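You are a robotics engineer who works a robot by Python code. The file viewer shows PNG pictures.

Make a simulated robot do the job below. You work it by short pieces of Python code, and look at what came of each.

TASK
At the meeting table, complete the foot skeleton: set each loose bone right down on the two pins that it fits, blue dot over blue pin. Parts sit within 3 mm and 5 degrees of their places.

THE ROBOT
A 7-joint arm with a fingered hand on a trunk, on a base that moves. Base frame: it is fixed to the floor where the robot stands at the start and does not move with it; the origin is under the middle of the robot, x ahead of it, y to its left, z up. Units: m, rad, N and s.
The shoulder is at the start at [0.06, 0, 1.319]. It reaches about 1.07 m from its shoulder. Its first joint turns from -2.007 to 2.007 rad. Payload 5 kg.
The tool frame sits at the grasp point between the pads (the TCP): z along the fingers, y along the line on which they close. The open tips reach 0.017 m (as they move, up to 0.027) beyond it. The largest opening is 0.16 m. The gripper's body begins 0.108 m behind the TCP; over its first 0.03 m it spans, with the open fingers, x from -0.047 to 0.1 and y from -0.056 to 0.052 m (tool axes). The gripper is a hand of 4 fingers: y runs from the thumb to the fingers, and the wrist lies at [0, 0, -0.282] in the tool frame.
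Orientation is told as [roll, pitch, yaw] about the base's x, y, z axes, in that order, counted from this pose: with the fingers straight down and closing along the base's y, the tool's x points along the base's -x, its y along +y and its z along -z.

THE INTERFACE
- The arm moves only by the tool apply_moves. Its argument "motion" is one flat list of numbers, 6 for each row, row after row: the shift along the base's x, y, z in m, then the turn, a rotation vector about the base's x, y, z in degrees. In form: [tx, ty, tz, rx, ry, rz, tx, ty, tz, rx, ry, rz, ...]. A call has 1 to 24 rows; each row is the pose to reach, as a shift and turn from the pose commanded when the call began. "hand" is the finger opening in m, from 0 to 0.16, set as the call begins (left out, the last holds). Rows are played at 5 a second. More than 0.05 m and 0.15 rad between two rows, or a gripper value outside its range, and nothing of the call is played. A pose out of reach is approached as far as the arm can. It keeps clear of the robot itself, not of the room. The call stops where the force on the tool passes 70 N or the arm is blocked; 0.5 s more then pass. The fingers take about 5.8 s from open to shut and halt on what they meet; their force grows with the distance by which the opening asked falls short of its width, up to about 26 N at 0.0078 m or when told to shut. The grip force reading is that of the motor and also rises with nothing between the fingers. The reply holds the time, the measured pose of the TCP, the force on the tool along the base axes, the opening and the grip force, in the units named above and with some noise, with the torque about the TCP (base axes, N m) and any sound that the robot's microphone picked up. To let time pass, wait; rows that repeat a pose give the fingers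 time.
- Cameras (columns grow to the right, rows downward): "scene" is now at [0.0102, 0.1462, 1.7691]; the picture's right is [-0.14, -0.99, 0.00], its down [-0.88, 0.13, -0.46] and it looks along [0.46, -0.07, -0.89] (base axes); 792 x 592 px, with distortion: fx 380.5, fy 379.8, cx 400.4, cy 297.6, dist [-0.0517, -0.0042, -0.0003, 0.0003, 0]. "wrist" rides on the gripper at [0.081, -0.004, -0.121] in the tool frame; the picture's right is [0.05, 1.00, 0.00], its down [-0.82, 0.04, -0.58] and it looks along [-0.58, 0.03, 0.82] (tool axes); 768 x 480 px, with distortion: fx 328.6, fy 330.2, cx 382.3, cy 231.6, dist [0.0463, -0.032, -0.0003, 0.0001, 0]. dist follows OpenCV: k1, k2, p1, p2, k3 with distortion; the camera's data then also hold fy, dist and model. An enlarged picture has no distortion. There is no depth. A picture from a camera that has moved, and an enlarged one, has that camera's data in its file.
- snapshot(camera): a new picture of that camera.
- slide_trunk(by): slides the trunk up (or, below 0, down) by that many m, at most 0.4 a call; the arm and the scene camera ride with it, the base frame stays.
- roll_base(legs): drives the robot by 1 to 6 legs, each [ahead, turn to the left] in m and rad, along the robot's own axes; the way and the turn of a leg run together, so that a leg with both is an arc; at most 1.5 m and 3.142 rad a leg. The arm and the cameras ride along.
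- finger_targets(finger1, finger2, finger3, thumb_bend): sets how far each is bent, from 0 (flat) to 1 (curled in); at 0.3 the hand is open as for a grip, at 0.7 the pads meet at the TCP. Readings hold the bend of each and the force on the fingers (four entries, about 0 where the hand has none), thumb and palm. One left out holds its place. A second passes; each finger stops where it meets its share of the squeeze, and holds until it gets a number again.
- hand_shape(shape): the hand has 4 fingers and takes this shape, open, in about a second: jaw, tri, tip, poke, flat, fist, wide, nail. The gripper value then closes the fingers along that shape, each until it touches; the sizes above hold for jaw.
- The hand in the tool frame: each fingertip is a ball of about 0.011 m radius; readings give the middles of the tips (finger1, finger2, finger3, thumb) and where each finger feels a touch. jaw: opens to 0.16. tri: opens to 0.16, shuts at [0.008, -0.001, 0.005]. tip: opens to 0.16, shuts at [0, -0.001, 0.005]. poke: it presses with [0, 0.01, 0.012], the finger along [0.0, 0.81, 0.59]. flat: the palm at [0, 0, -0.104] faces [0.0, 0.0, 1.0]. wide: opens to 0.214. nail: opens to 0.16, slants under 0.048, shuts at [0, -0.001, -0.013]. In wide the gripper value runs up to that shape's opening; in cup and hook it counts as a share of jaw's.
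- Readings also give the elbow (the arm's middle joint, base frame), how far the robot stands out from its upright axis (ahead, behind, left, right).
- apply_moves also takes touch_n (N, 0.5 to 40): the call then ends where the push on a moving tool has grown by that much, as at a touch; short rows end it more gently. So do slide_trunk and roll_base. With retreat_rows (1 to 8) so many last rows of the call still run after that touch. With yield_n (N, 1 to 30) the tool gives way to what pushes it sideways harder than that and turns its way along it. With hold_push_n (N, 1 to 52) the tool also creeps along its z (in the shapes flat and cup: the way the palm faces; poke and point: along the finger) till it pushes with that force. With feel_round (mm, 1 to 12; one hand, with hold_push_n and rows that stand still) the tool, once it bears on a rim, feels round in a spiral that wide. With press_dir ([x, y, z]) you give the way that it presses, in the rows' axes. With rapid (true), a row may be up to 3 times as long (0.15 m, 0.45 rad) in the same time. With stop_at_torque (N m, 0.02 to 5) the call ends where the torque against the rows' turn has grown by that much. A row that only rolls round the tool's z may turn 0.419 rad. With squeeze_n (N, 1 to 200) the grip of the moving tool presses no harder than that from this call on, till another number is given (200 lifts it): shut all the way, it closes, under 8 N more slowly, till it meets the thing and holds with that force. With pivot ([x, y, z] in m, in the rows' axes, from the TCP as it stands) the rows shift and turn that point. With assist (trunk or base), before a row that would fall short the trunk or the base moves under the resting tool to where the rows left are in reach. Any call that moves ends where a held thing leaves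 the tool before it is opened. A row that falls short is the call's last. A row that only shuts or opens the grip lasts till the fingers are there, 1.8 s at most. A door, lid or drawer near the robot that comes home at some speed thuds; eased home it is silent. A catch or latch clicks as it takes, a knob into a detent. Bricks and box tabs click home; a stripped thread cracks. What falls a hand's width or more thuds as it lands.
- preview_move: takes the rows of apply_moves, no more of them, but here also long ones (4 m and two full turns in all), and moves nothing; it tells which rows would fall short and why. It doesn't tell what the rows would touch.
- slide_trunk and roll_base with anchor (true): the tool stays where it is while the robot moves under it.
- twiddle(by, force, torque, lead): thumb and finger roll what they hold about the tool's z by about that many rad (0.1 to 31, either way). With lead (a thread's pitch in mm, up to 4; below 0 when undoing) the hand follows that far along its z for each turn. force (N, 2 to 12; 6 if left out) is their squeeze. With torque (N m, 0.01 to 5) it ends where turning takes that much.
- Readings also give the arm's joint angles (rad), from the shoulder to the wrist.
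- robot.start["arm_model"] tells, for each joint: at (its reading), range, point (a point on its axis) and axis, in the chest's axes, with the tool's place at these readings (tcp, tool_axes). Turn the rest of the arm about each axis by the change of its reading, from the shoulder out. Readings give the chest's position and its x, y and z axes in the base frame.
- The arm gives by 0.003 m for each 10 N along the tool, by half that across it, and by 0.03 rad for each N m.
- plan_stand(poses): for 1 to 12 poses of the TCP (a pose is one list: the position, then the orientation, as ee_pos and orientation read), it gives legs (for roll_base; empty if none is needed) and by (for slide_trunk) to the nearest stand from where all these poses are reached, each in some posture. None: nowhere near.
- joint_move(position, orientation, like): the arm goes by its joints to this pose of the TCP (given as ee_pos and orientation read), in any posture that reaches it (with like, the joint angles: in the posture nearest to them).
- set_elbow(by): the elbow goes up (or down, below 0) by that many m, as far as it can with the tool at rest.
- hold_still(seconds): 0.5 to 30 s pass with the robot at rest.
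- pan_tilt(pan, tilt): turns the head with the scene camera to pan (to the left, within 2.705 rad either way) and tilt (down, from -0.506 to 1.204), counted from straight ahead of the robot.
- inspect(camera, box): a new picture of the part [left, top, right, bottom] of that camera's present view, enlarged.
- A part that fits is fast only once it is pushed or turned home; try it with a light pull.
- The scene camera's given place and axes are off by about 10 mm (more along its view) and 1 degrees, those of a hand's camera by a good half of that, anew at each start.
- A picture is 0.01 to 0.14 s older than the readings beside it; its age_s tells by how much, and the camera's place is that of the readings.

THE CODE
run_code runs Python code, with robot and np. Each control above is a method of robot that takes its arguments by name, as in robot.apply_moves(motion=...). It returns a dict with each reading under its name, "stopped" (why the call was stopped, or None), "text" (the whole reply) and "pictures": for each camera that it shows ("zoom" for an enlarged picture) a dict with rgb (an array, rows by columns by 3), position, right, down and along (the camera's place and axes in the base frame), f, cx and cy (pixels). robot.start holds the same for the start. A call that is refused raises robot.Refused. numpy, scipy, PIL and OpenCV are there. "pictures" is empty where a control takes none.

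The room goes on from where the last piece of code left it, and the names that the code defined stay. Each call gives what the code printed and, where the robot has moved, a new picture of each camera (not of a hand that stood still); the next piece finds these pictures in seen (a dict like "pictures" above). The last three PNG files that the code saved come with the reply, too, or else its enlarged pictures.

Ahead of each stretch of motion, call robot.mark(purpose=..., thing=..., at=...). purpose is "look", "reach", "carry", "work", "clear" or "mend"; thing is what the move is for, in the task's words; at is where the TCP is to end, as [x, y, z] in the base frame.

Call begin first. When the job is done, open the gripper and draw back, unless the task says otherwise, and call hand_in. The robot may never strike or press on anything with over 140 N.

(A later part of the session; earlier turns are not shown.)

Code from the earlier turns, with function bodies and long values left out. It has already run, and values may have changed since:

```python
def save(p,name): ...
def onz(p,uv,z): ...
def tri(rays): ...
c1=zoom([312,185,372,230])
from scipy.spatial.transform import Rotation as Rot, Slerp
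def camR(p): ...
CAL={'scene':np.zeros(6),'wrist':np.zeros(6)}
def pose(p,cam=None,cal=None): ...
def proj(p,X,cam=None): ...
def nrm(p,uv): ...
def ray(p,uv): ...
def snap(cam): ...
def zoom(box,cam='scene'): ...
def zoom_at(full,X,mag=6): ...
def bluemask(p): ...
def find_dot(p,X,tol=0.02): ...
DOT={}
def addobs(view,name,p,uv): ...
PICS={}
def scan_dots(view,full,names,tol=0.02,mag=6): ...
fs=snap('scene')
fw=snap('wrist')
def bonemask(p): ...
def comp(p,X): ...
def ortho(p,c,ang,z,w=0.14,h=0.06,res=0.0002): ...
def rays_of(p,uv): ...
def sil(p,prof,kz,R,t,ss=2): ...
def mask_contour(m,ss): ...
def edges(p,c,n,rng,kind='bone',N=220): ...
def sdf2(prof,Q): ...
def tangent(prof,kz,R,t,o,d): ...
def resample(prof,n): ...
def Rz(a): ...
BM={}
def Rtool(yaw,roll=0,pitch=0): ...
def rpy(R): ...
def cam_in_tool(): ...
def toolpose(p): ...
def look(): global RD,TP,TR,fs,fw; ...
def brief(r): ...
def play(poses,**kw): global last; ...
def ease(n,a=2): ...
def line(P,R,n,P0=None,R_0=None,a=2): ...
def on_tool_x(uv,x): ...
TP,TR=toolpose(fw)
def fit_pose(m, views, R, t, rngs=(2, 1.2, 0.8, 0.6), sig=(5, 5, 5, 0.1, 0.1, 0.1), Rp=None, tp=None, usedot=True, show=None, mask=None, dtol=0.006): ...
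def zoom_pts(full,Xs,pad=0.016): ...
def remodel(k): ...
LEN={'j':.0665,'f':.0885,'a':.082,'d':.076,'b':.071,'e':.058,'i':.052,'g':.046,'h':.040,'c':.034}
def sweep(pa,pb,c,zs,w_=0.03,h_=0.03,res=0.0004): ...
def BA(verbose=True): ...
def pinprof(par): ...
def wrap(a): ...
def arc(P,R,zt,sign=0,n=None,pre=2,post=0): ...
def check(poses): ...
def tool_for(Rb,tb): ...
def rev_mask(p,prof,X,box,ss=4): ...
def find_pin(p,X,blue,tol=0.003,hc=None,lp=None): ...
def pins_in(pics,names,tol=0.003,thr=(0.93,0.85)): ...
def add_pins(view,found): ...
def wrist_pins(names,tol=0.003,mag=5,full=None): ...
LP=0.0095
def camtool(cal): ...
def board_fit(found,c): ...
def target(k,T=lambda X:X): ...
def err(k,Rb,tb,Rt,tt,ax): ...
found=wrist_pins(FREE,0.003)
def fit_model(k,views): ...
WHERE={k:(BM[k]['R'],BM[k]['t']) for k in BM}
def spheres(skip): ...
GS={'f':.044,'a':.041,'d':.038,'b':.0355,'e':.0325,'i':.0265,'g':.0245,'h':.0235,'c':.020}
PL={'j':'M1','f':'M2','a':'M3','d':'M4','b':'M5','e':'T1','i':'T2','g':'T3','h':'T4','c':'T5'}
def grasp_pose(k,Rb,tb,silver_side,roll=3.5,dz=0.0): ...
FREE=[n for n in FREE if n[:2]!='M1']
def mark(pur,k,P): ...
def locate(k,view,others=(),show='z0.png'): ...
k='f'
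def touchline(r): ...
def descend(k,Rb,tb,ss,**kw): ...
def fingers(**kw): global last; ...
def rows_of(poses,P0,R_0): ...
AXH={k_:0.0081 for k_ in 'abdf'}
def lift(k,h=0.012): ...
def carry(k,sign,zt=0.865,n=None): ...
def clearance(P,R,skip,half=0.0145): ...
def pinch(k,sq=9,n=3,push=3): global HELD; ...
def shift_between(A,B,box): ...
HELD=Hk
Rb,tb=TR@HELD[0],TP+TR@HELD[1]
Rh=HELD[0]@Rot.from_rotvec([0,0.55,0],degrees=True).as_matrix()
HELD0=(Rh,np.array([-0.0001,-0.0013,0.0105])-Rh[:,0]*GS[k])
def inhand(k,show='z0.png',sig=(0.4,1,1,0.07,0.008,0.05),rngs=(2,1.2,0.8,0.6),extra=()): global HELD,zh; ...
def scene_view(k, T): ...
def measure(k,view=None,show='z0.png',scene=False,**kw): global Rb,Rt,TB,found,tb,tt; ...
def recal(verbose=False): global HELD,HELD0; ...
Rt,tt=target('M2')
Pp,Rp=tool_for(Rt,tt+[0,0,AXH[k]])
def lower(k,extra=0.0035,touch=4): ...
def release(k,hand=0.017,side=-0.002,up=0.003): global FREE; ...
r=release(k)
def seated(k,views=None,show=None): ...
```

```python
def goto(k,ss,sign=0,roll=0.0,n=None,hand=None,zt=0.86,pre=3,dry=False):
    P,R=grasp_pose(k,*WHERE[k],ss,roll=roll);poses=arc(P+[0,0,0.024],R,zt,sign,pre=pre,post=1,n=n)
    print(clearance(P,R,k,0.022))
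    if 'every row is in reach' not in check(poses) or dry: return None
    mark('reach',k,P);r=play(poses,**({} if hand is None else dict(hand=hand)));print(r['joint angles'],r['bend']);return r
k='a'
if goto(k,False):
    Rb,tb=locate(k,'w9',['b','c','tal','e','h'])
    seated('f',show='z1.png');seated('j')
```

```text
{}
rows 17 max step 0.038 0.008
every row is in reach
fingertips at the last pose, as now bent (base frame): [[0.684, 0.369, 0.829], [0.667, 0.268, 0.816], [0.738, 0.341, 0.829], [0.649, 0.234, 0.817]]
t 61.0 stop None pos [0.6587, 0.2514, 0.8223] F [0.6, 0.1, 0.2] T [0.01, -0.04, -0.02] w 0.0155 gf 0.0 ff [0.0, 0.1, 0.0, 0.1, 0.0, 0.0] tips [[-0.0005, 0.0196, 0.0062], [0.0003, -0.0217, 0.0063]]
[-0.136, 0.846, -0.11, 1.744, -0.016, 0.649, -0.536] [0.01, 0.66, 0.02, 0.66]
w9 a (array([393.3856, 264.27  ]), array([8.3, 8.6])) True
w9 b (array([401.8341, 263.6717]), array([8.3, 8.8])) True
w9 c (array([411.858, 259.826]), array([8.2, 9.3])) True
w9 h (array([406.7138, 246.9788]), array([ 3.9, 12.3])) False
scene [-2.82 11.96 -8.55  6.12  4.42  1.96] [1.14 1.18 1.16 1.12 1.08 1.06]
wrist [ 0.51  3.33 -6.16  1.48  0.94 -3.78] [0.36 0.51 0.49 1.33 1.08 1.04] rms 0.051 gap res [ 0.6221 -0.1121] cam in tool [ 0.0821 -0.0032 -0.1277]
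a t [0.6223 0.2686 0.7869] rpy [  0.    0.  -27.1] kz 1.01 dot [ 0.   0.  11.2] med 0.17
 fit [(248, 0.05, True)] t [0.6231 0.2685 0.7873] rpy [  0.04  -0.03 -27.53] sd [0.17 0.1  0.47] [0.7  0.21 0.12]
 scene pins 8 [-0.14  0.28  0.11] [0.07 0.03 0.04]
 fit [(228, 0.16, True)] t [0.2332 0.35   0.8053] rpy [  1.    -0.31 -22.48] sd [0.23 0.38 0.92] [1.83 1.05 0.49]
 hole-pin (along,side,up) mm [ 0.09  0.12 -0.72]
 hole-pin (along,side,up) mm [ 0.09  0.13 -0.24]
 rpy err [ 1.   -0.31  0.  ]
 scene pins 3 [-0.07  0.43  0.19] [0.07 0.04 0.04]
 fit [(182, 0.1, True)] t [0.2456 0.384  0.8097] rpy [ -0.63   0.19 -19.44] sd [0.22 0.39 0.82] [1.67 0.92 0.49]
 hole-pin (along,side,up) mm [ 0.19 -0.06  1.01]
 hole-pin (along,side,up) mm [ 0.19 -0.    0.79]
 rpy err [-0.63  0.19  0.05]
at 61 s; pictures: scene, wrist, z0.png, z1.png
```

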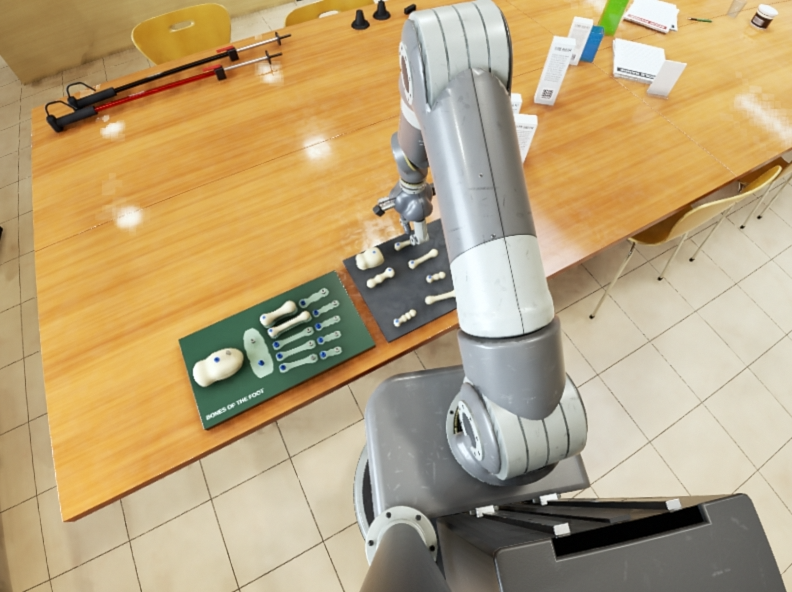

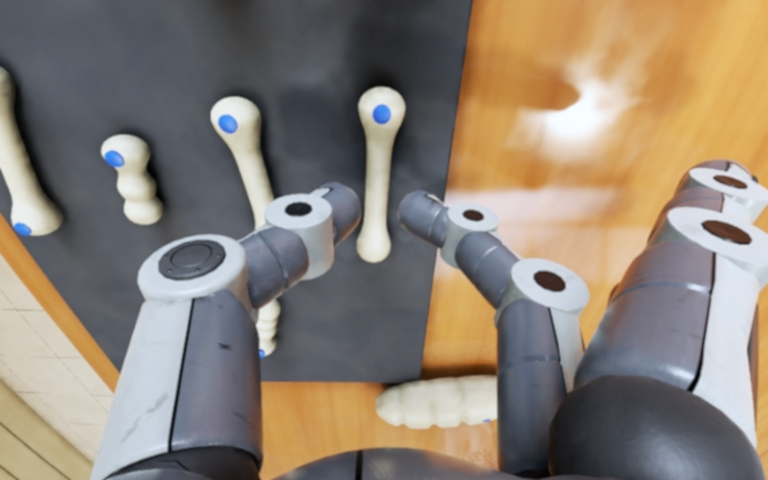

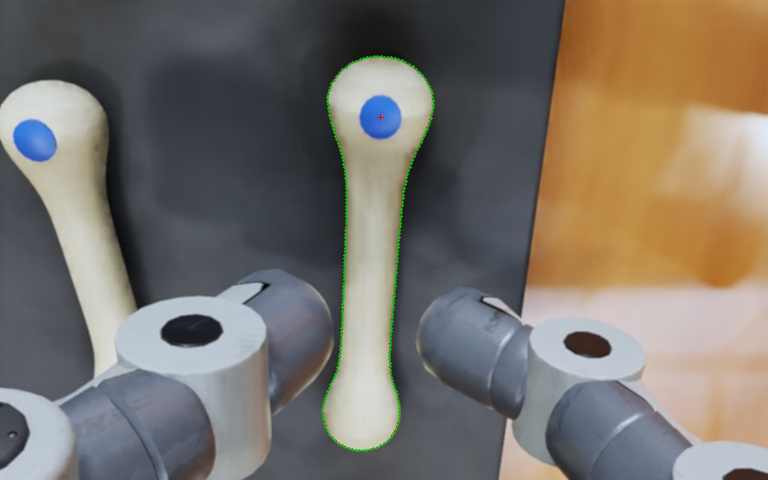

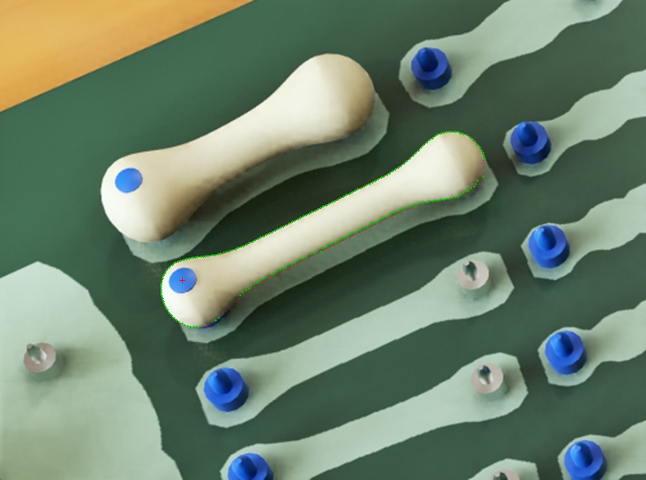

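```python
TARV=[c1,PICS['s1','tar'],PICS['s2','tar'],zoom([365,350,520,450],'wrist')]
def descend(k,Rb,tb,ss,hand=0.022,roll=0.0):
    P,R=grasp_pose(k,Rb,tb,ss,roll=roll);mark('reach',k,P);P1=P+[0,0,0.003]
    n=max(3,int(np.linalg.norm(P1-TP)/0.005)+1);r=play(line(P1,R,n,a=0)+[(P1-[0,0,0.0011*i],R) for i in range(1,8)],hand=hand,touch_n=3);touchline(r)
    m=BM[k];z=zoom_pts(fw,[m['t'],m['t']+m['R'][:,0]*LEN[k]],0.02)
    Rb,tb=fit_pose(m,[z],Rb,tb,rngs=(3,2,1.2,0.8,0.6),sig=(3,3,0.7,0.1,0.005,0.1));g=(tb+Rb[:,0]*GS[k]-TP)@TR;print('grip point in tool',g)
    return abs(r['ee_pos'][2]-0.798)<0.0025 and abs(g[1]+0.001)<0.0015
def pinch(k,sq=9,n=3,push=3):
    global HELD,HELD0
    r=play([(TP,TR)]*n,hand=0.0,squeeze_n=sq,hold_push_n=push);touchline(r);print(r.get('mean force'));m=BM[k]
    z=zoom_pts(fw,[m['t'],m['t']+m['R'][:,0]*LEN[k]],0.02)
    R2,t2=fit_pose(m,[z],m['R'],m['t'],rngs=(3,2,1.2,0.8,0.6),sig=(3,3,0.7,0.1,0.005,0.1),show='z0.png')
    HELD0=HELD=(TR.T@R2,(t2-TP)@TR);print('grip point in tool',(t2+R2[:,0]*GS[k]-TP)@TR);return min(r['finger forces'][1],r['finger forces'][4])>2.5
def lift(k,h=0.012):
    R_,t_=target(PL[k]);mark('carry',k,tool_for(R_,t_+[0,0,AXH[k]])[0])
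    r=play([(TP+[0,0,h*u],TR) for u in (0.2,0.55,1)]);touchline(r);inhand(k)
    g=lambda H:H[1]+H[0][:,0]*GS[k]
    return r['stopped'] is None and np.linalg.norm(g(HELD)-g(HELD0))<0.0017 and min(r['finger forces'][1],r['finger forces'][4])>2.8
if descend(k,Rb,tb,False) and pinch(k) and lift(k):
    r=carry(k,0,zt=0.86)
    if r and r['stopped'] is None: measure(k,'w10',scene=True)
save(TARV[-1],'z1.png')
```

```text
t 63.6 stop stopped in row 11: the force on the tool changed by as much as was asked; the commanded pose now lies on the row's line, as far along as the tool got pos [0.6578, 0.2517, 0.7978] F [-0.1, -0.8, 1.0] T [-0.05, 0.01, 0.0] w 0.0214 gf 0.0 ff [0.0, 0.0, 0.0, 0.0, 2.2, 0.1] tips [[-0.0004, 0.0217, 0.0058], [-0.0006, -0.0236, 0.004]]
['touch: [-, -, -, [-0.0047, -0.0262, 0.0192]]'] [0.01, 0.64, 0.02, 0.65] idle z -0.0138 -0.0152
 fit [(251, 0.05, True)] t [0.622  0.2676 0.7878] rpy [  0.11  -0.1  -27.48] sd [0.18 0.1  0.44] [0.72 0.2  0.12]
grip point in tool [ 0.0002 -0.0016  0.0107]
t 65.3 stop None pos [0.6577, 0.2515, 0.7978] F [-0.8, -0.7, 3.1] T [-0.04, 0.01, 0.0] w 0.0066 gf 4.9 ff [0.1, 4.4, 0.0, 0.1, 6.5, 0.0] tips [[-0.0003, 0.0145, 0.0068], [0.0002, -0.0157, 0.0038]]
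['touch: [-, [-0.0002, 0.0061, 0.0089], -, [-0.0009, -0.0098, 0.012]]'] [0.11, 0.68, 0.14, 0.69] idle z -0.0059 -0.0037
[-0.46, -0.79, 2.47]
 fit [(224, 0.06, True)] t [0.6227 0.2686 0.7877] rpy [ -0.35  -0.15 -27.59] sd [0.18 0.1  0.44] [0.73 0.2  0.12]
grip point in tool [ 0.0001 -0.0001  0.0108]
t 66.4 stop None pos [0.658, 0.2517, 0.8091] F [0.1, 0.2, -0.6] T [-0.04, -0.03, 0.06] w 0.0061 gf 4.9 ff [0.0, 4.6, 0.0, 0.2, 4.6, 0.0] tips [[-0.0003, 0.0145, 0.0068], [0.0002, -0.0157, 0.0038]]
['touch: [-, [-0.0009, 0.0051, 0.0095], -, [0.0, -0.0058, 0.0085]]'] [0.15, 0.68, 0.16, 0.69] idle z -0.0043 -0.0045
 fit [(222, 0.05, True)] t [0.6582 0.2521 0.7978] rpy [ -0.61  -0.03 -27.6 ] sd [0.19 0.07 0.4 ] [0.72 0.26 0.13]
 in-hand change since last mm [-0.11  0.11  0.19] deg [-0.32  0.08  0.03] grip pt in tool [ 0.0002 -0.      0.0106]
rows 15 max step 0.037 0.003
every row is in reach
fingertips at the last pose, as now bent (base frame): [[0.276, 0.416, 0.839], [0.262, 0.318, 0.828], [0.33, 0.39, 0.839], [0.248, 0.291, 0.829]]
t 69.9 stop None pos [0.2551, 0.3042, 0.8328] F [0.4, 0.5, -0.2] T [0.0, -0.03, 0.0] w 0.006 gf 4.7 ff [0.1, 4.4, 0.0, 0.0, 4.6, 0.0] tips [[-0.0003, 0.0145, 0.0068], [0.0002, -0.0157, 0.0038]]
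['touch: [-, [-0.0003, 0.006, 0.0088], -, [0.0001, -0.0061, 0.0095]]'] [0.15, 0.68, 0.15, 0.69] idle z -0.0043 -0.0045
 board shift mm [-0.38 -1.57 -1.34] deg -0.06 {'T2s': 0.07, 'T3s': 0.05, 'T4s': 0.35, 'M4b': 0.07, 'M5b': 0.04, 'M5s': 0.07}
scene [-2.59 12.3  -8.11  6.3   4.27  1.31] [1.12 1.17 1.09 1.11 1.06 0.97]
wrist [ 0.67  3.29 -6.08  1.29  1.16 -4.54] [0.35 0.51 0.48 1.33 1.07 0.96] rms 0.051 gap res [ 0.8966 -0.106 ] cam in tool [ 0.0821 -0.003  -0.1276]
 fit [(208, 0.07, True)] t [0.2556 0.3025 0.8225] rpy [ -0.04   0.13 -25.89] sd [0.22 0.07 0.44] [0.74 0.28 0.13]
 in-hand change since last mm [ 0.03  0.04 -0.2 ] deg [ 0.05  0.08 -0.05] grip pt in tool [0.0002 0.0002 0.0108]
 board shift mm [-0.23 -1.08 -1.02] deg -0.05 {'T2s': 0.02, 'T3s': 0.03, 'M4b': 0.06, 'M5b': 0.01, 'M5s': 0.04}
 hole-pin (along,side,up) mm [ 1.88 -1.49 17.85]
 hole-pin (along,side,up) mm [ 1.88 -1.37 17.66]
 rpy err [-0.04  0.13  0.08]
 scene pins 8 [-0.65 -1.02 -0.53] [0.08 0.04 0.07]
 fit [(209, 0.09, True), (149, 0.16, True)] t [0.2557 0.3024 0.8223] rpy [  0.07  -0.02 -25.87] sd [0.13 0.07 0.25] [0.71 0.22 0.12]
 in-hand change since last mm [ 0.14  0.01 -0.23] deg [ 0.11 -0.15  0.01] grip pt in tool [0.     0.0002 0.0111]
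 hole-pin (along,side,up) mm [ 2.04 -1.47 17.51]
 hole-pin (along,side,up) mm [ 2.04 -1.34 17.53]
 rpy err [ 0.07 -0.02  0.09]
at 70 s; pictures: scene, wrist, z0.png, z1.png
```

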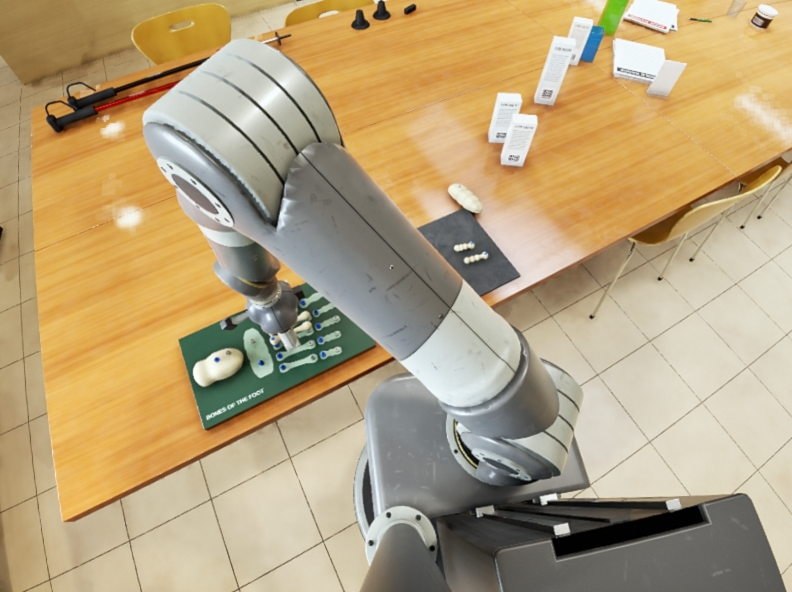

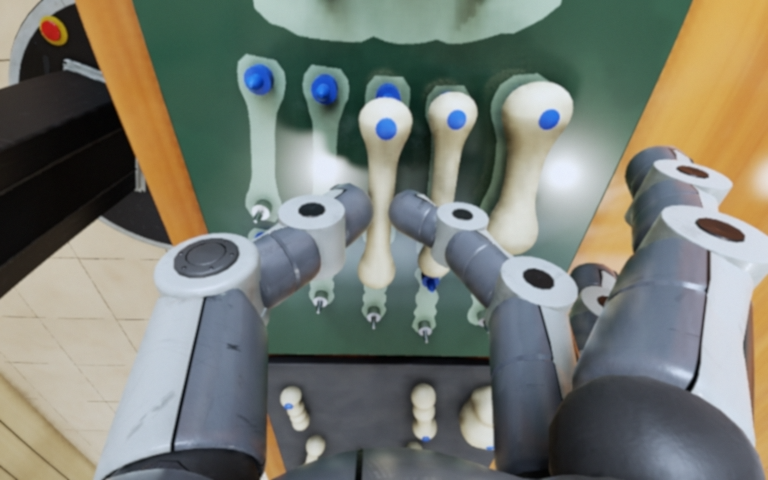

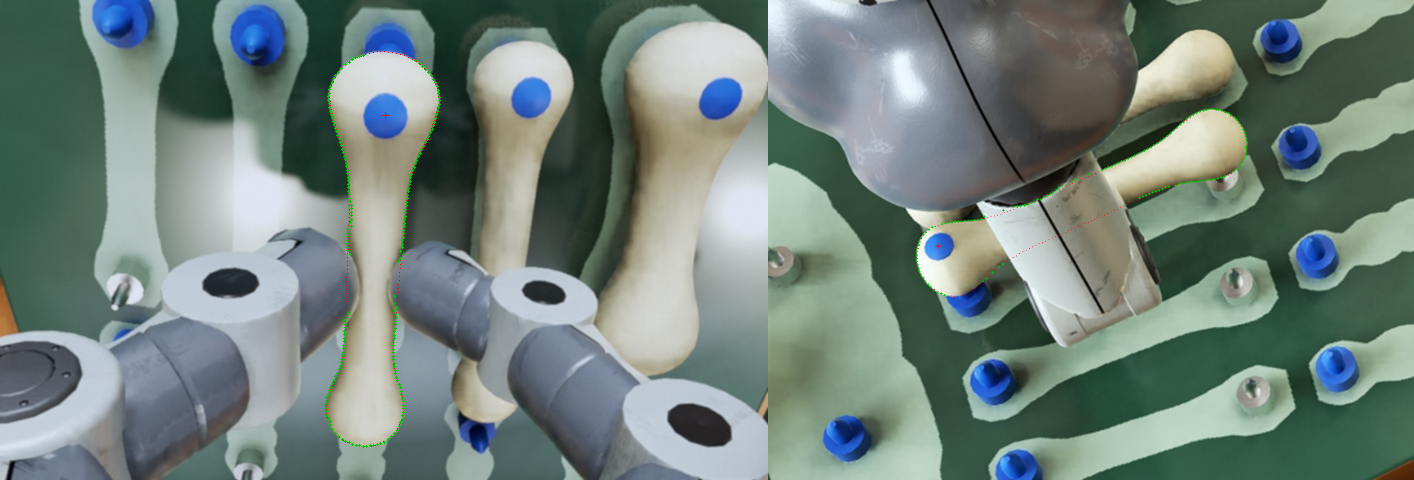

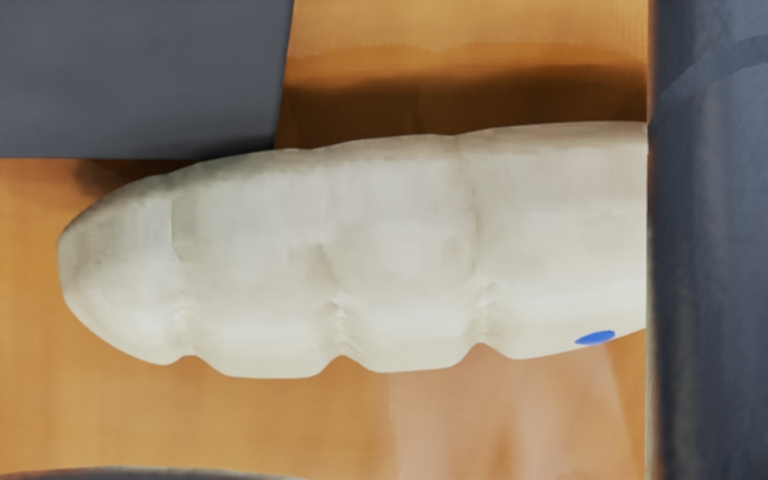

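```python
r=lower(k,extra=0.003)
measure(k,scene=True,sig=(0.7,1,1.5,0.07,0.03,0.05))
```

```text
t 73.2 stop stopped in row 14: the force on the tool changed by as much as was asked; the commanded pose now lies on the row's line, as far along as the tool got pos [0.2543, 0.3056, 0.8178] F [-0.3, -0.8, 0.4] T [0.02, 0.01, 0.0] w 0.0064 gf 5.2 ff [0.0, 6.7, 0.0, 0.1, 5.1, 0.0] tips [[-0.0002, 0.0136, 0.0063], [0.0002, -0.0157, 0.0038]]
['touch: [-, [-0.0001, 0.0109, 0.0077], -, [0.0004, -0.0063, 0.0097]]'] [0.15, 0.69, 0.15, 0.69] idle z -0.0043 -0.0045
 fit [(213, 0.09, True)] t [0.2538 0.3071 0.8055] rpy [ -1.24   0.25 -25.95] sd [0.25 0.08 0.51] [0.74 0.36 0.14]
 in-hand change since last mm [-0.18 -0.41  0.09] deg [-1.4   0.23 -0.13] grip pt in tool [ 0.0002 -0.0002  0.011 ]
 board shift mm [-0.28  0.65 -1.41] deg 0.00 {'T2s': 0.09, 'T3s': 0.05, 'T4s': 0.4, 'M4b': 0.05, 'M5b': 0.05}
 hole-pin (along,side,up) mm [-0.93  0.2   1.34]
 hole-pin (along,side,up) mm [-0.93  0.14  0.98]
 rpy err [-1.24  0.25 -0.04]
 scene pins 8 [-0.75  0.36  0.06] [0.16 0.08 0.07]
 fit [(214, 0.11, True), (157, 0.15, True)] t [0.254  0.307  0.8051] rpy [ -1.23  -0.01 -25.97] sd [0.13 0.07 0.27] [0.72 0.26 0.13]
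 in-hand change since last mm [ 0.22  0.05 -0.36] deg [ 0.01 -0.27 -0.02] grip pt in tool [-0.     -0.0002  0.0113]
 hole-pin (along,side,up) mm [-0.67  0.25  0.79]
 hole-pin (along,side,up) mm [-0.67  0.17  0.81]
 rpy err [-1.23 -0.01 -0.05]
at 73 s; pictures: scene, wrist, z0.png
```

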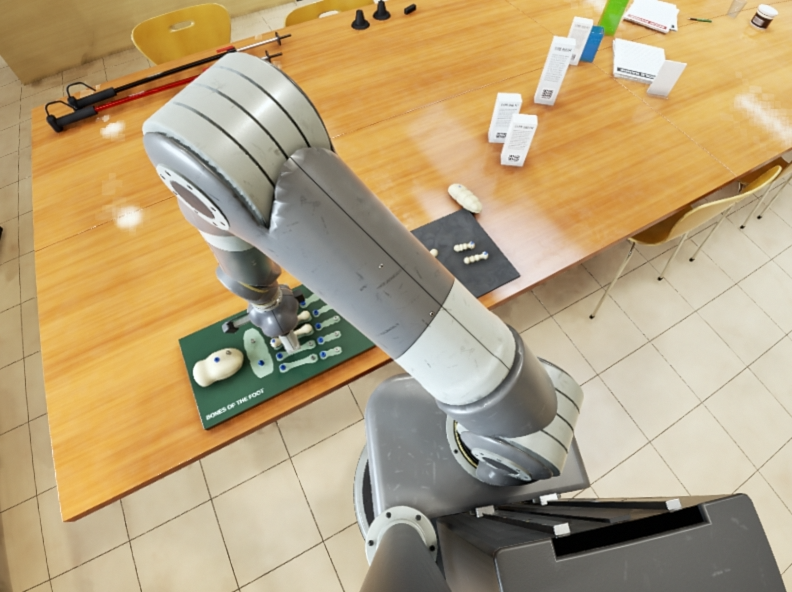

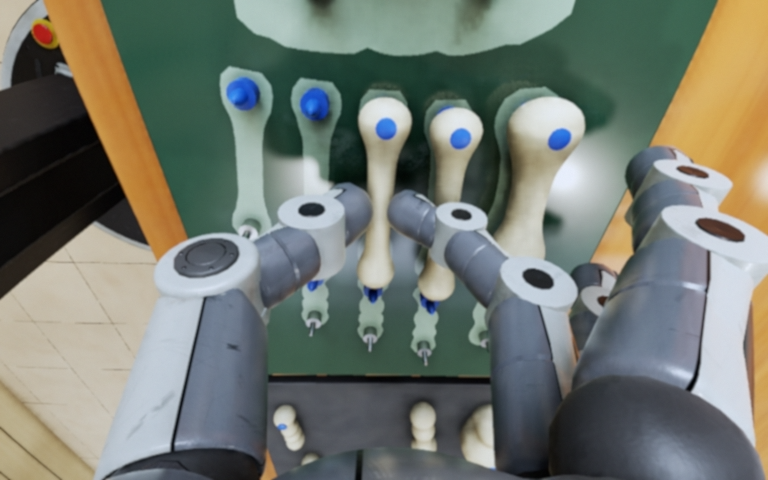

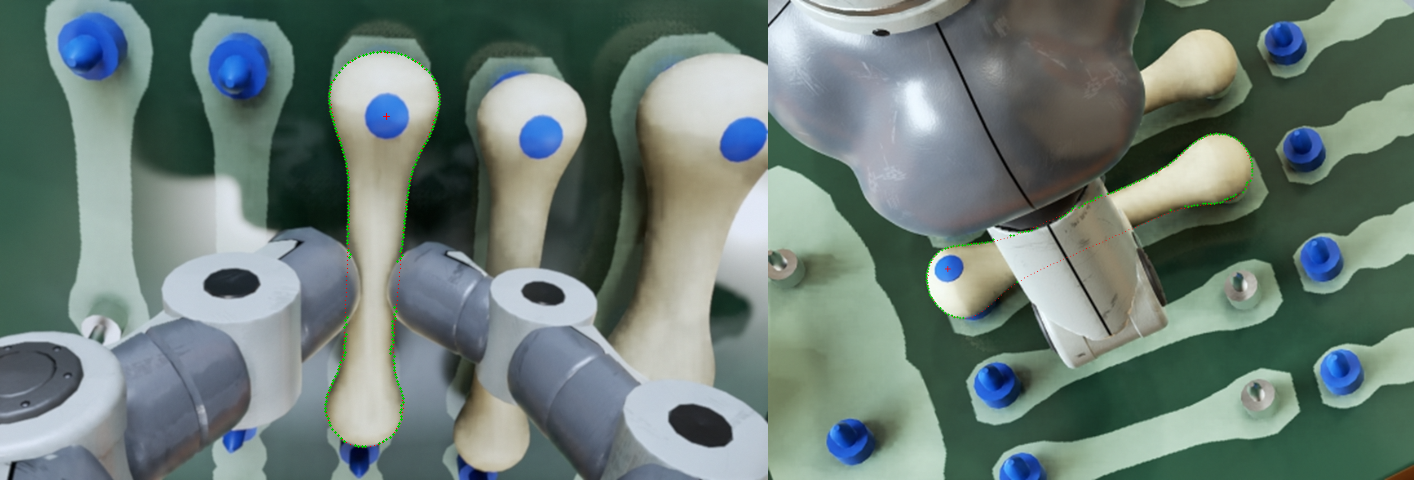

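```python
r=release(k,side=-0.0025,up=0.0035);seated(k,show='z0.png')
for sg in (1,-1): goto('d',False,sg,n=22,pre=1,dry=True)
```

```text
t 74.2 stop None pos [0.2535, 0.3054, 0.8192] F [0.4, 0.6, -0.3] T [0.01, -0.03, 0.0] w 0.0155 gf 0.0 ff [0.0, 0.0, 0.0, 0.0, 0.0, 0.0] tips [[-0.0007, 0.0186, 0.0059], [0.0005, -0.0208, 0.0056]]
[] [0.09, 0.66, 0.09, 0.66] idle z -0.008 -0.0081
 scene pins 8 [-0.11  0.35  0.12] [0.1  0.05 0.04]
 fit [(180, 0.2, True)] t [0.2176 0.3237 0.8054] rpy [  0.94  -0.49 -25.9 ] sd [0.26 0.38 1.04] [1.94 1.19 0.49]
 hole-pin (along,side,up) mm [-0.21  0.08 -0.33]
 hole-pin (along,side,up) mm [-0.22  0.1   0.38]
 rpy err [ 0.94 -0.49  0.02]
{}
rows 24 max step 0.023 0.142
every row is in reach
fingertips at the last pose, as now bent (base frame): [[0.524, -0.028, 0.831], [0.559, 0.069, 0.817], [0.476, 0.008, 0.831], [0.582, 0.1, 0.817]]
{}
rows 24 max step 0.023 0.160
every row is in reach
fingertips at the last pose, as now bent (base frame): [[0.524, -0.028, 0.831], [0.559, 0.069, 0.817], [0.476, 0.008, 0.831], [0.582, 0.1, 0.817]]
at 74 s; pictures: scene, wrist, z0.png
```

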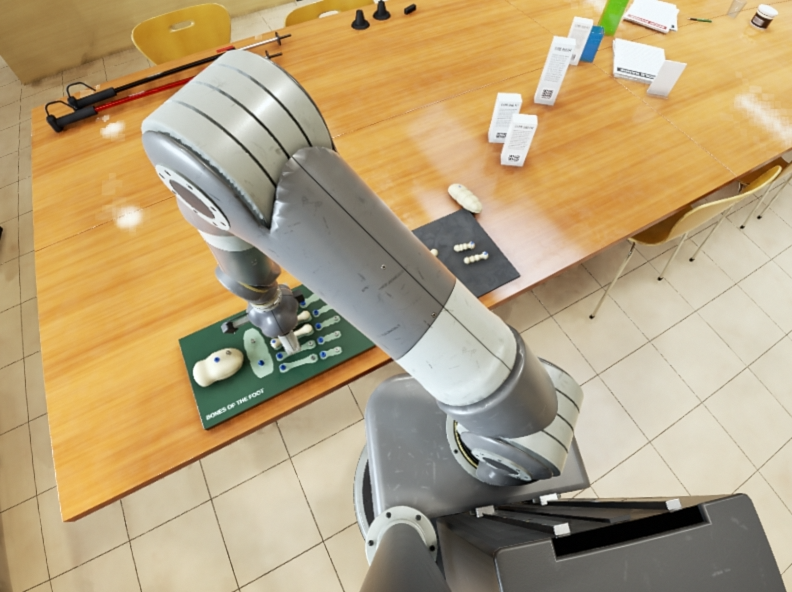

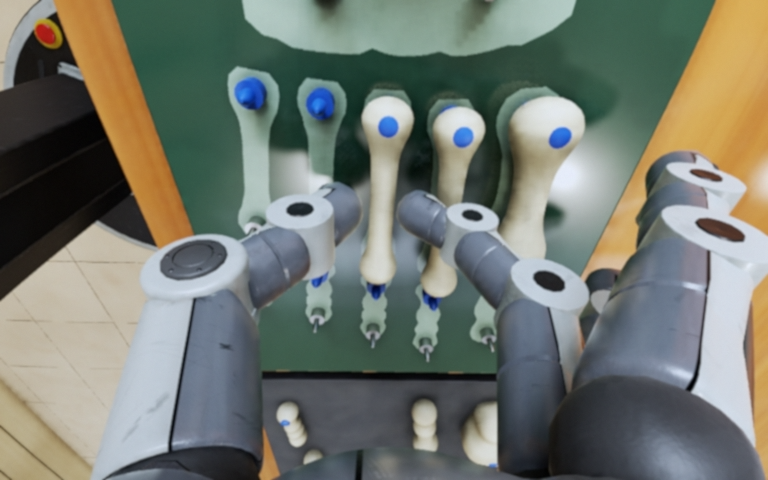

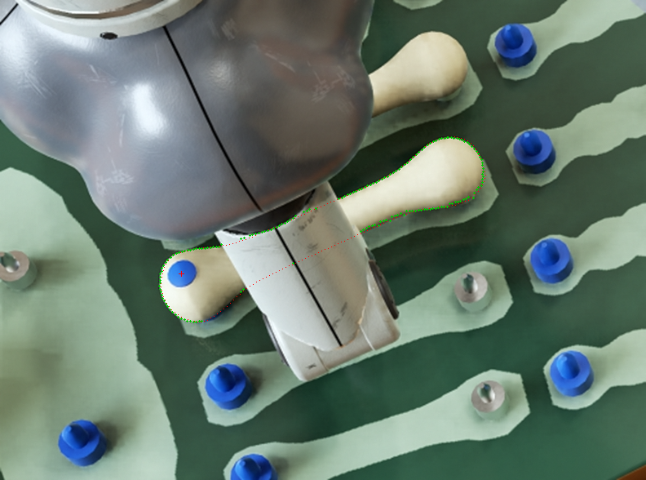

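```python
def goto(k,ss,sign=0,roll=0.0,n=None,hand=None,zt=0.86,pre=2,post=1,dry=False):
    P,R=grasp_pose(k,*WHERE[k],ss,roll=roll);poses=arc(P+[0,0,0.026],R,zt,sign,pre=pre,post=post,n=n)
    print(clearance(P,R,k,0.022))
    if 'every row is in reach' not in check(poses) or dry: return None
    mark('reach',k,P);r=play(poses,**({} if hand is None else dict(hand=hand)));print(r['joint angles'],r['bend']);return r
k='d'
if goto(k,False,+1,n=22,post=0):
    Rb,tb=locate(k,'w11',['b','c','g'])
    seated('a',show='z1.png')
    P,R=grasp_pose(k,Rb,tb,False,roll=0);check(line(P-[0,0,0.004],R,4))
```

```text
{}
rows 24 max step 0.022 0.142
every row is in reach
fingertips at the last pose, as now bent (base frame): [[0.524, -0.028, 0.833], [0.559, 0.069, 0.819], [0.476, 0.008, 0.833], [0.582, 0.1, 0.819]]
t 79.5 stop None pos [0.5696, 0.0837, 0.8241] F [0.0, -0.3, 0.4] T [0.01, -0.04, -0.01] w 0.0163 gf 0.0 ff [0.0, 0.1, 0.0, 0.0, 0.0, 0.0] tips [[-0.0001, 0.019, 0.0055], [0.0005, -0.0208, 0.0056]]
[0.496, 0.67, 0.449, 2.321, -1.042, 0.389, -2.594] [0.01, 0.66, 0.01, 0.66]
w11 d (array([396.0204, 240.2353]), array([8.3, 8.4])) True
w11 b None False
w11 c None False
w11 g (array([390.9152, 234.7603]), array([8.5, 9.4])) True
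scene [-2.42 12.58 -8.54  6.47  4.22  1.53] [1.11 1.16 1.06 1.1  1.05 0.95]
wrist [ 0.61  3.02 -6.18  0.48  0.85 -4.56] [0.34 0.48 0.48 1.23 1.05 0.92] rms 0.052 gap res [ 0.7384 -0.116 ] cam in tool [ 0.0824 -0.0031 -0.1275]
d t [0.5991 0.0603 0.7868] rpy [  0.    0.  143.6] kz 1.10 dot [ 0.   0.  11.2] med 0.13
 fit [(250, 0.07, True)] t [0.5987 0.0598 0.7871] rpy [  0.19  -0.15 143.84] sd [0.18 0.1  0.48] [0.7  0.22 0.13]
 scene pins 8 [-0.29  0.27  0.07] [0.03 0.02 0.02]
 fit [(241, 0.2, True)] t [0.2174 0.3237 0.8055] rpy [  1.19  -0.28 -25.91] sd [0.26 0.38 0.99] [1.8  1.16 0.49]
 hole-pin (along,side,up) mm [-0.28  0.11 -0.17]
 hole-pin (along,side,up) mm [-0.28  0.12  0.23]
 rpy err [ 1.19 -0.28  0.01]
rows 4 max step 0.011 0.004
every row is in reach
fingertips at the last pose, as now bent (base frame): [[0.519, -0.038, 0.809], [0.557, 0.065, 0.788], [0.471, -0.002, 0.808], [0.581, 0.098, 0.789]]
at 80 s; pictures: scene, wrist, z0.png, z1.png
```

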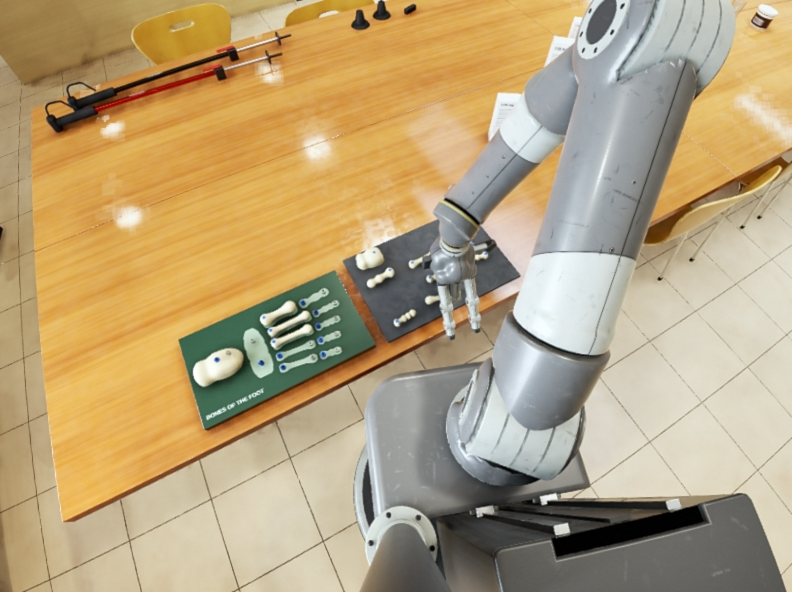

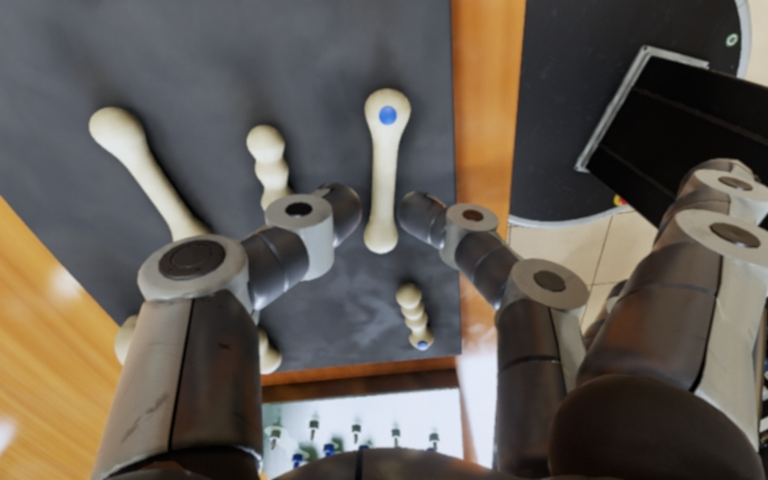

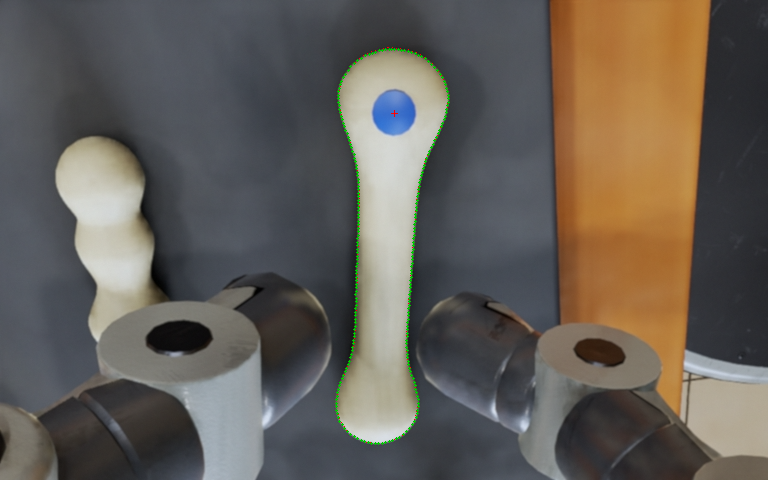

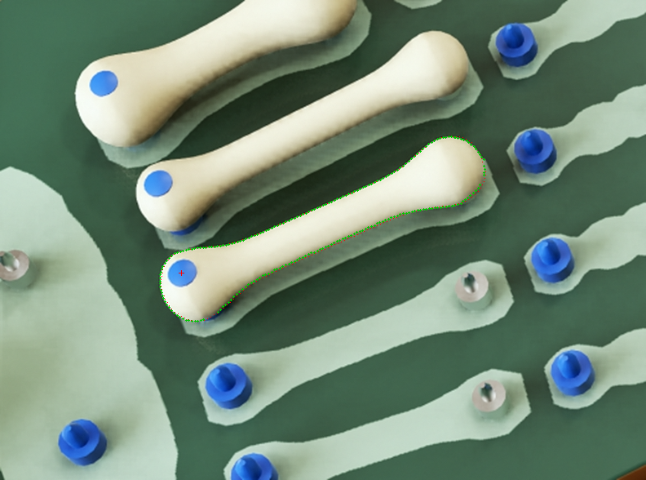

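```python
for k_ in 'db':
    R_,t_=target(PL[k_]);
    for roll in (0,2,4):
        R=Rtool(np.degrees(np.arctan2(R_[1,0],R_[0,0])),roll);P=t_+R_[:,0]*GS[k_]+[0,0,AXH[k_]]-R@[0,-0.0005,0.011];print(k_,roll,clearance(P,R,k_))
def held_on_mat(k):
    global HELD,HELD0
    m=BM[k];z=zoom_pts(fw,[m['t'],m['t']+m['R'][:,0]*LEN[k]],0.02)
    R2,t2=fit_pose(m,[z],m['R'],m['t'],rngs=(3,2,1.2,0.8,0.6),sig=(3,3,0.7,0.1,0.005,0.1),show='z0.png')
    HELD0=HELD=(TR.T@R2,(t2-TP)@TR);print('grip point in tool',(t2+R2[:,0]*GS[k]-TP)@TR)
if descend(k,Rb,tb,False):
    r=fingers(finger2=0.71,thumb_bend=0.705);held_on_mat(k)
```

```text
d 0 {'finger': ('a', 0.2), 'idle1_.3': ('j', -15.3), 'idle1_.14': ('j', -6.1), 'idle3_.3': ('j', -6.3), 'idle3_.14': ('j', -11.1), 'idle3_up': ('j', 4.2)}
d 2 {'finger': ('a', 0.9), 'idle1_.3': ('j', -14.4), 'idle1_.14': ('j', -3.9), 'idle3_.3': ('j', -5.8), 'idle3_.14': ('j', -8.2), 'idle3_up': ('j', 7.0)}
d 4 {'finger': ('a', 1.7), 'idle1_.3': ('j', -12.7), 'idle1_.14': ('j', -1.5), 'idle3_.3': ('j', -4.7), 'idle3_.14': ('j', -5.0)}
b 0 {'idle1_.3': ('f', -16.0), 'idle1_.14': ('j', -1.9), 'idle1_up': ('j', 0.7), 'idle3_.3': ('f', -4.6), 'idle3_.14': ('f', -3.8), 'idle3_up': ('j', 6.0)}
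b 2 {'idle1_.3': ('f', -13.5), 'idle1_.14': ('j', 0.6), 'idle1_up': ('j', 4.7), 'idle3_.3': ('f', -3.3), 'idle3_.14': ('f', -0.7)}
b 4 {'idle1_.3': ('f', -10.5), 'idle1_.14': ('j', 3.3), 'idle3_.3': ('f', -1.5), 'idle3_.14': ('f', 2.6)}
t 82.2 stop stopped in row 11: the force on the tool changed by as much as was asked; the commanded pose now lies on the row's line, as far along as the tool got pos [0.5676, 0.082, 0.7986] F [-0.2, -0.6, 0.1] T [-0.01, -0.06, 0.02] w 0.0224 gf 0.0 ff [0.0, 0.0, 0.0, 0.0, 0.4, 0.1] tips [[0.0009, 0.0211, 0.0061], [-0.0006, -0.0242, 0.0037]]
['touch: [-, -, -, [-0.0047, -0.0261, 0.0191]]'] [0.01, 0.65, 0.01, 0.64] idle z -0.015 -0.0137
 fit [(210, 0.08, True)] t [0.601  0.0597 0.7871] rpy [  0.19  -0.24 143.69] sd [0.21 0.11 0.48] [0.75 0.22 0.14]
grip point in tool [-0.0002 -0.0011  0.0106]
t 83.5 stop None pos [0.5692, 0.0821, 0.7987] F [0.4, 0.8, 3.8] T [0.0, -0.01, -0.02] w 0.1303 gf 5.7 ff [0.0, 5.6, 0.0, 0.0, 5.2, 0.0] tips [[0.0005, 0.0137, 0.006], [0.0006, -0.0167, 0.005]]
mean force [0.6, 0.95, 3.11]
['touch: [-, [0.0001, 0.0052, 0.0101], -, [0.0005, -0.0057, 0.0083]]'] [0.01, 0.69, 0.01, 0.7] idle z -0.015 -0.0137
 fit [(215, 0.1, True)] t [0.5995 0.0601 0.7874] rpy [ -0.4   -0.27 143.89] sd [0.2  0.11 0.45] [0.74 0.21 0.14]
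grip point in tool [-0.0005 -0.0003  0.0122]
at 83 s; pictures: scene, wrist, z0.png
```

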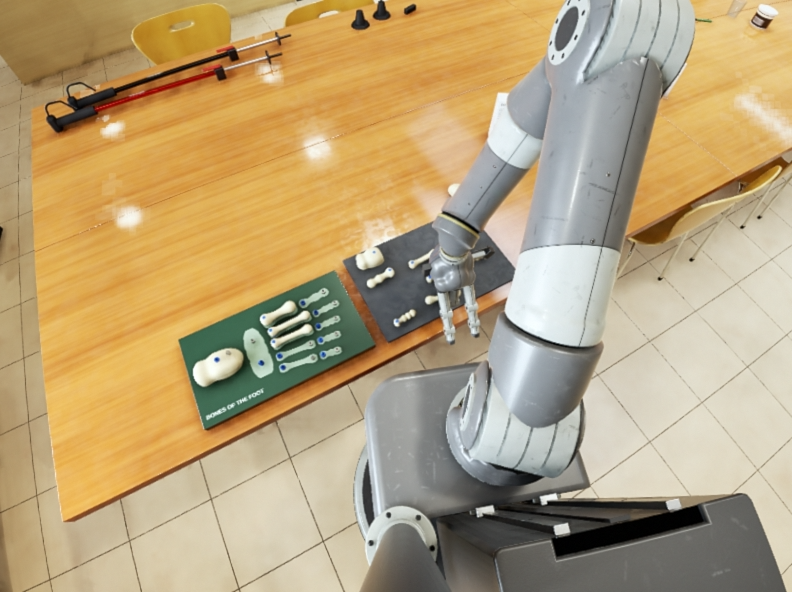

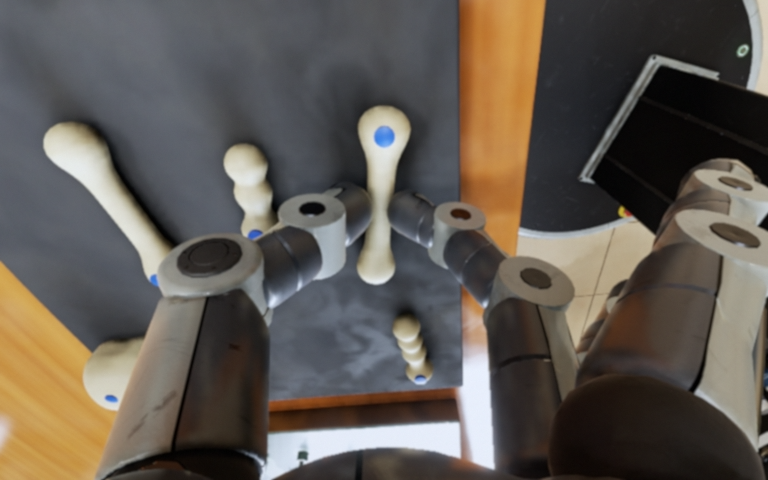

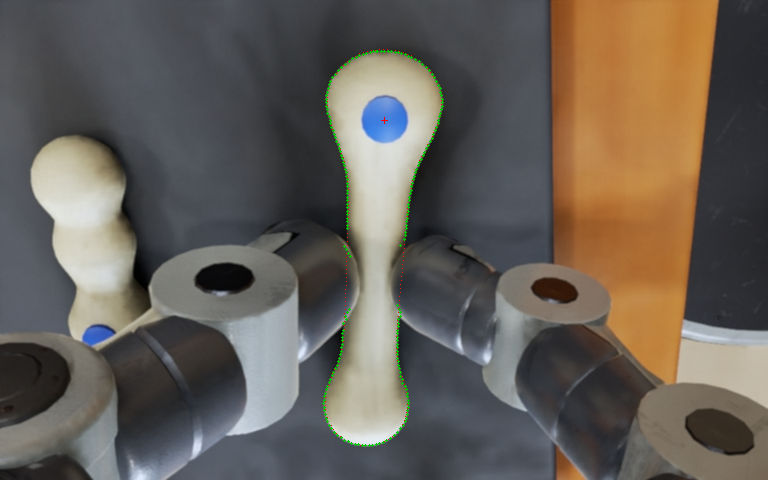

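```python
if lift(k):
    r=carry(k,-1,zt=0.86,n=22)
    if r and r['stopped'] is None: measure(k,'w12',scene=True)
```

```text
t 84.4 stop None pos [0.5697, 0.0801, 0.8088] F [0.5, -0.4, 0.1] T [-0.04, -0.02, -0.02] w 0.1242 gf 4.1 ff [0.0, 4.4, 0.1, 0.0, 4.4, 0.0] tips [[0.0, 0.0171, 0.0081], [0.0, -0.0103, 0.0035]]
['touch: [-, [-0.0007, 0.0098, 0.0102], -, [0.0002, -0.0007, 0.0081]]'] [0.01, 0.66, 0.01, 0.71] idle z -0.015 -0.0137
 fit [(117, 0.34, True)] t [0.5663 0.0804 0.7954] rpy [ -5.01  -0.8  141.1 ] sd [0.24 0.26 0.64] [1.1  0.36 0.44]
 in-hand change since last mm [-0.21  1.78 -0.9 ] deg [-4.86 -0.38 -2.9 ] grip pt in tool [-0.0003  0.0015  0.0131]
at 84 s; pictures: scene, wrist, z0.png
```

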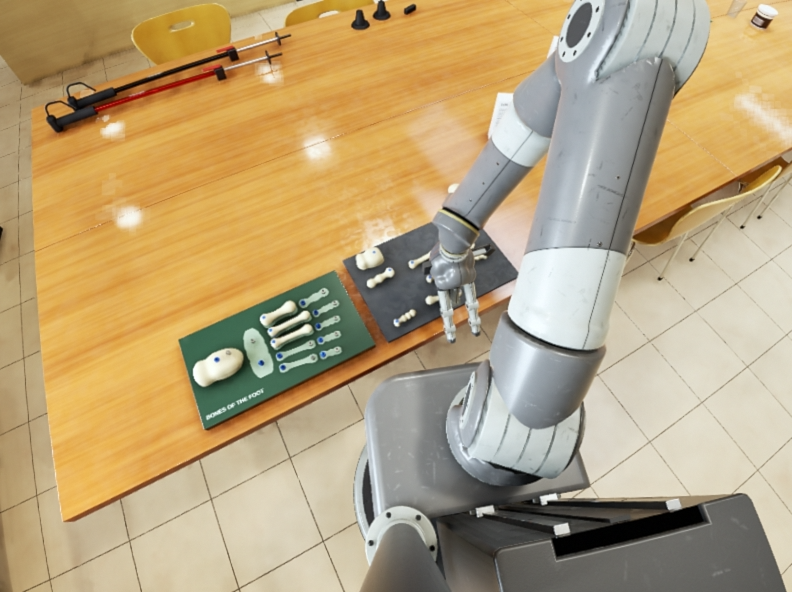

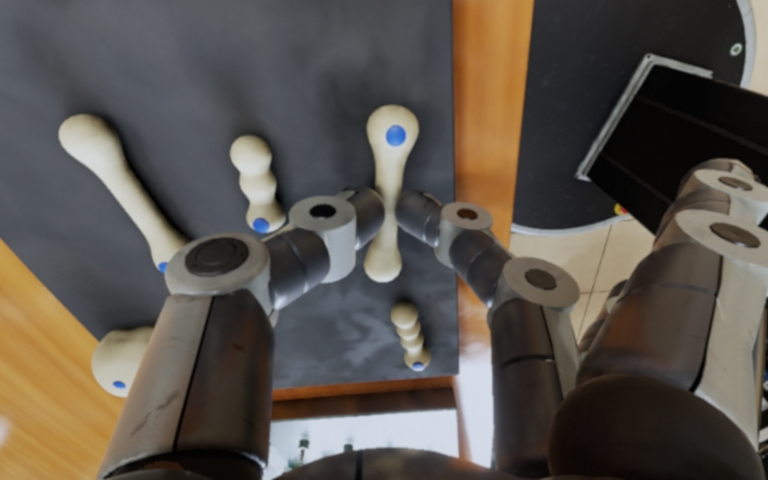

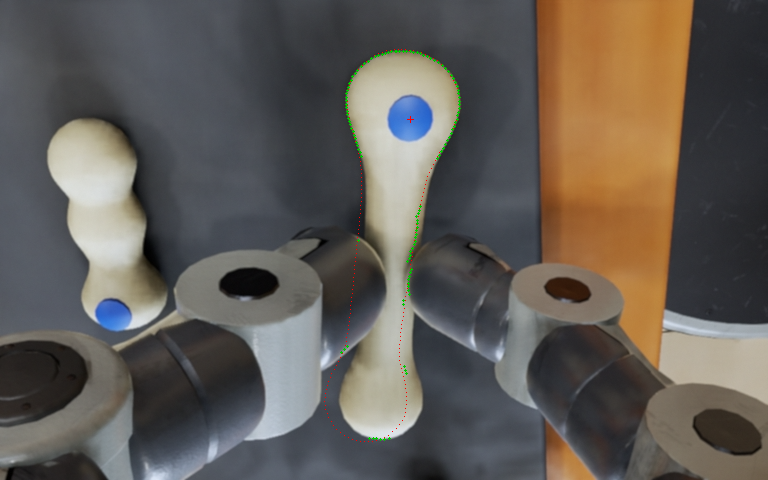

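```python
HELD=(HELD0[0],HELD0[1]+[0,0.004,0])
WIDE=dict(sig=(0.4,4,1.5,0.2,0.008,0.05),rngs=(3,2,1.2,0.8,0.6))
inhand(k,None,**WIDE);A=fw['rgb'].copy()
last=r=robot.hold_still(seconds=1.0);brief(r);touchline(r);look()
inhand(k,**WIDE);print(shift_between(A,fw['rgb'],(378,118,412,152)),shift_between(A,fw['rgb'],(358,250,408,287)))
```

```text
fit [(201, 0.08, True)] t [0.565  0.079  0.7947] rpy [ -5.38  -0.34 144.05] sd [0.23 0.1  0.45] [0.75 0.29 0.15]
 in-hand change since last mm [-0.06 -0.29 -1.6 ] deg [-5.2  -0.05  0.06] grip pt in tool [-0.0005  0.0034  0.0138]
t 85.4 stop None pos [0.5698, 0.0801, 0.8085] F [0.9, 0.6, -0.8] T [0.02, 0.02, 0.0] w 0.1274 gf 0.1 ff [0.0, 0.0, 0.0, 0.0, 0.1, 0.1] tips [[0.0001, 0.0098, 0.0046], [0.0001, -0.0124, 0.0037]]
[] [0.01, 0.7, 0.01, 0.7] idle z -0.015 -0.0137
 fit [(42, 0.25, False)] t [0.5657 0.0795 0.7954] rpy [  0.1   -0.37 145.87] sd [0.33 0.28 1.19] [11.33  0.46  0.73]
 in-hand change since last mm [-0.21 -0.88  0.93] deg [ 5.47 -0.07  1.85] grip pt in tool [-0.0003  0.0026  0.0128]
Traceback (most recent call last):
  File "code51", line 6, in <module>
    inhand(k,**WIDE);print(shift_between(A,fw['rgb'],(378,118,412,152)),shift_between(A,fw['rgb'],(358,250,408,287)))
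                           ~~~~~~~~~~~~~^^^^^^^^^^^^^^^^^^^^^^^^^^^^^^^
  File "code39", line 6, in shift_between
    M=np.eye(2,3,dtype=np.float32);cc,M=cv2.findTransformECC(a,c,M,cv2.MOTION_TRANSLATION,(3,100,1e-6));return np.round(M[:,2],2)
                                        ~~~~~~~~~~~~~~~~~~~~^^^^^^^^^^^^^^^^^^^^^^^^^^^^^^^^^^^^^^^^^^^
cv2.error: OpenCV(4.12.0) /io/opencv/modules/video/src/ecc.cpp:589: error: (-7:Iterations do not converge) The algorithm stopped before its convergence. The correlation is going to be minimized. Images may be uncorrelated or non-overlapped in function 'findTransformECC'
at 85 s; pictures: scene, wrist, z0.png
```

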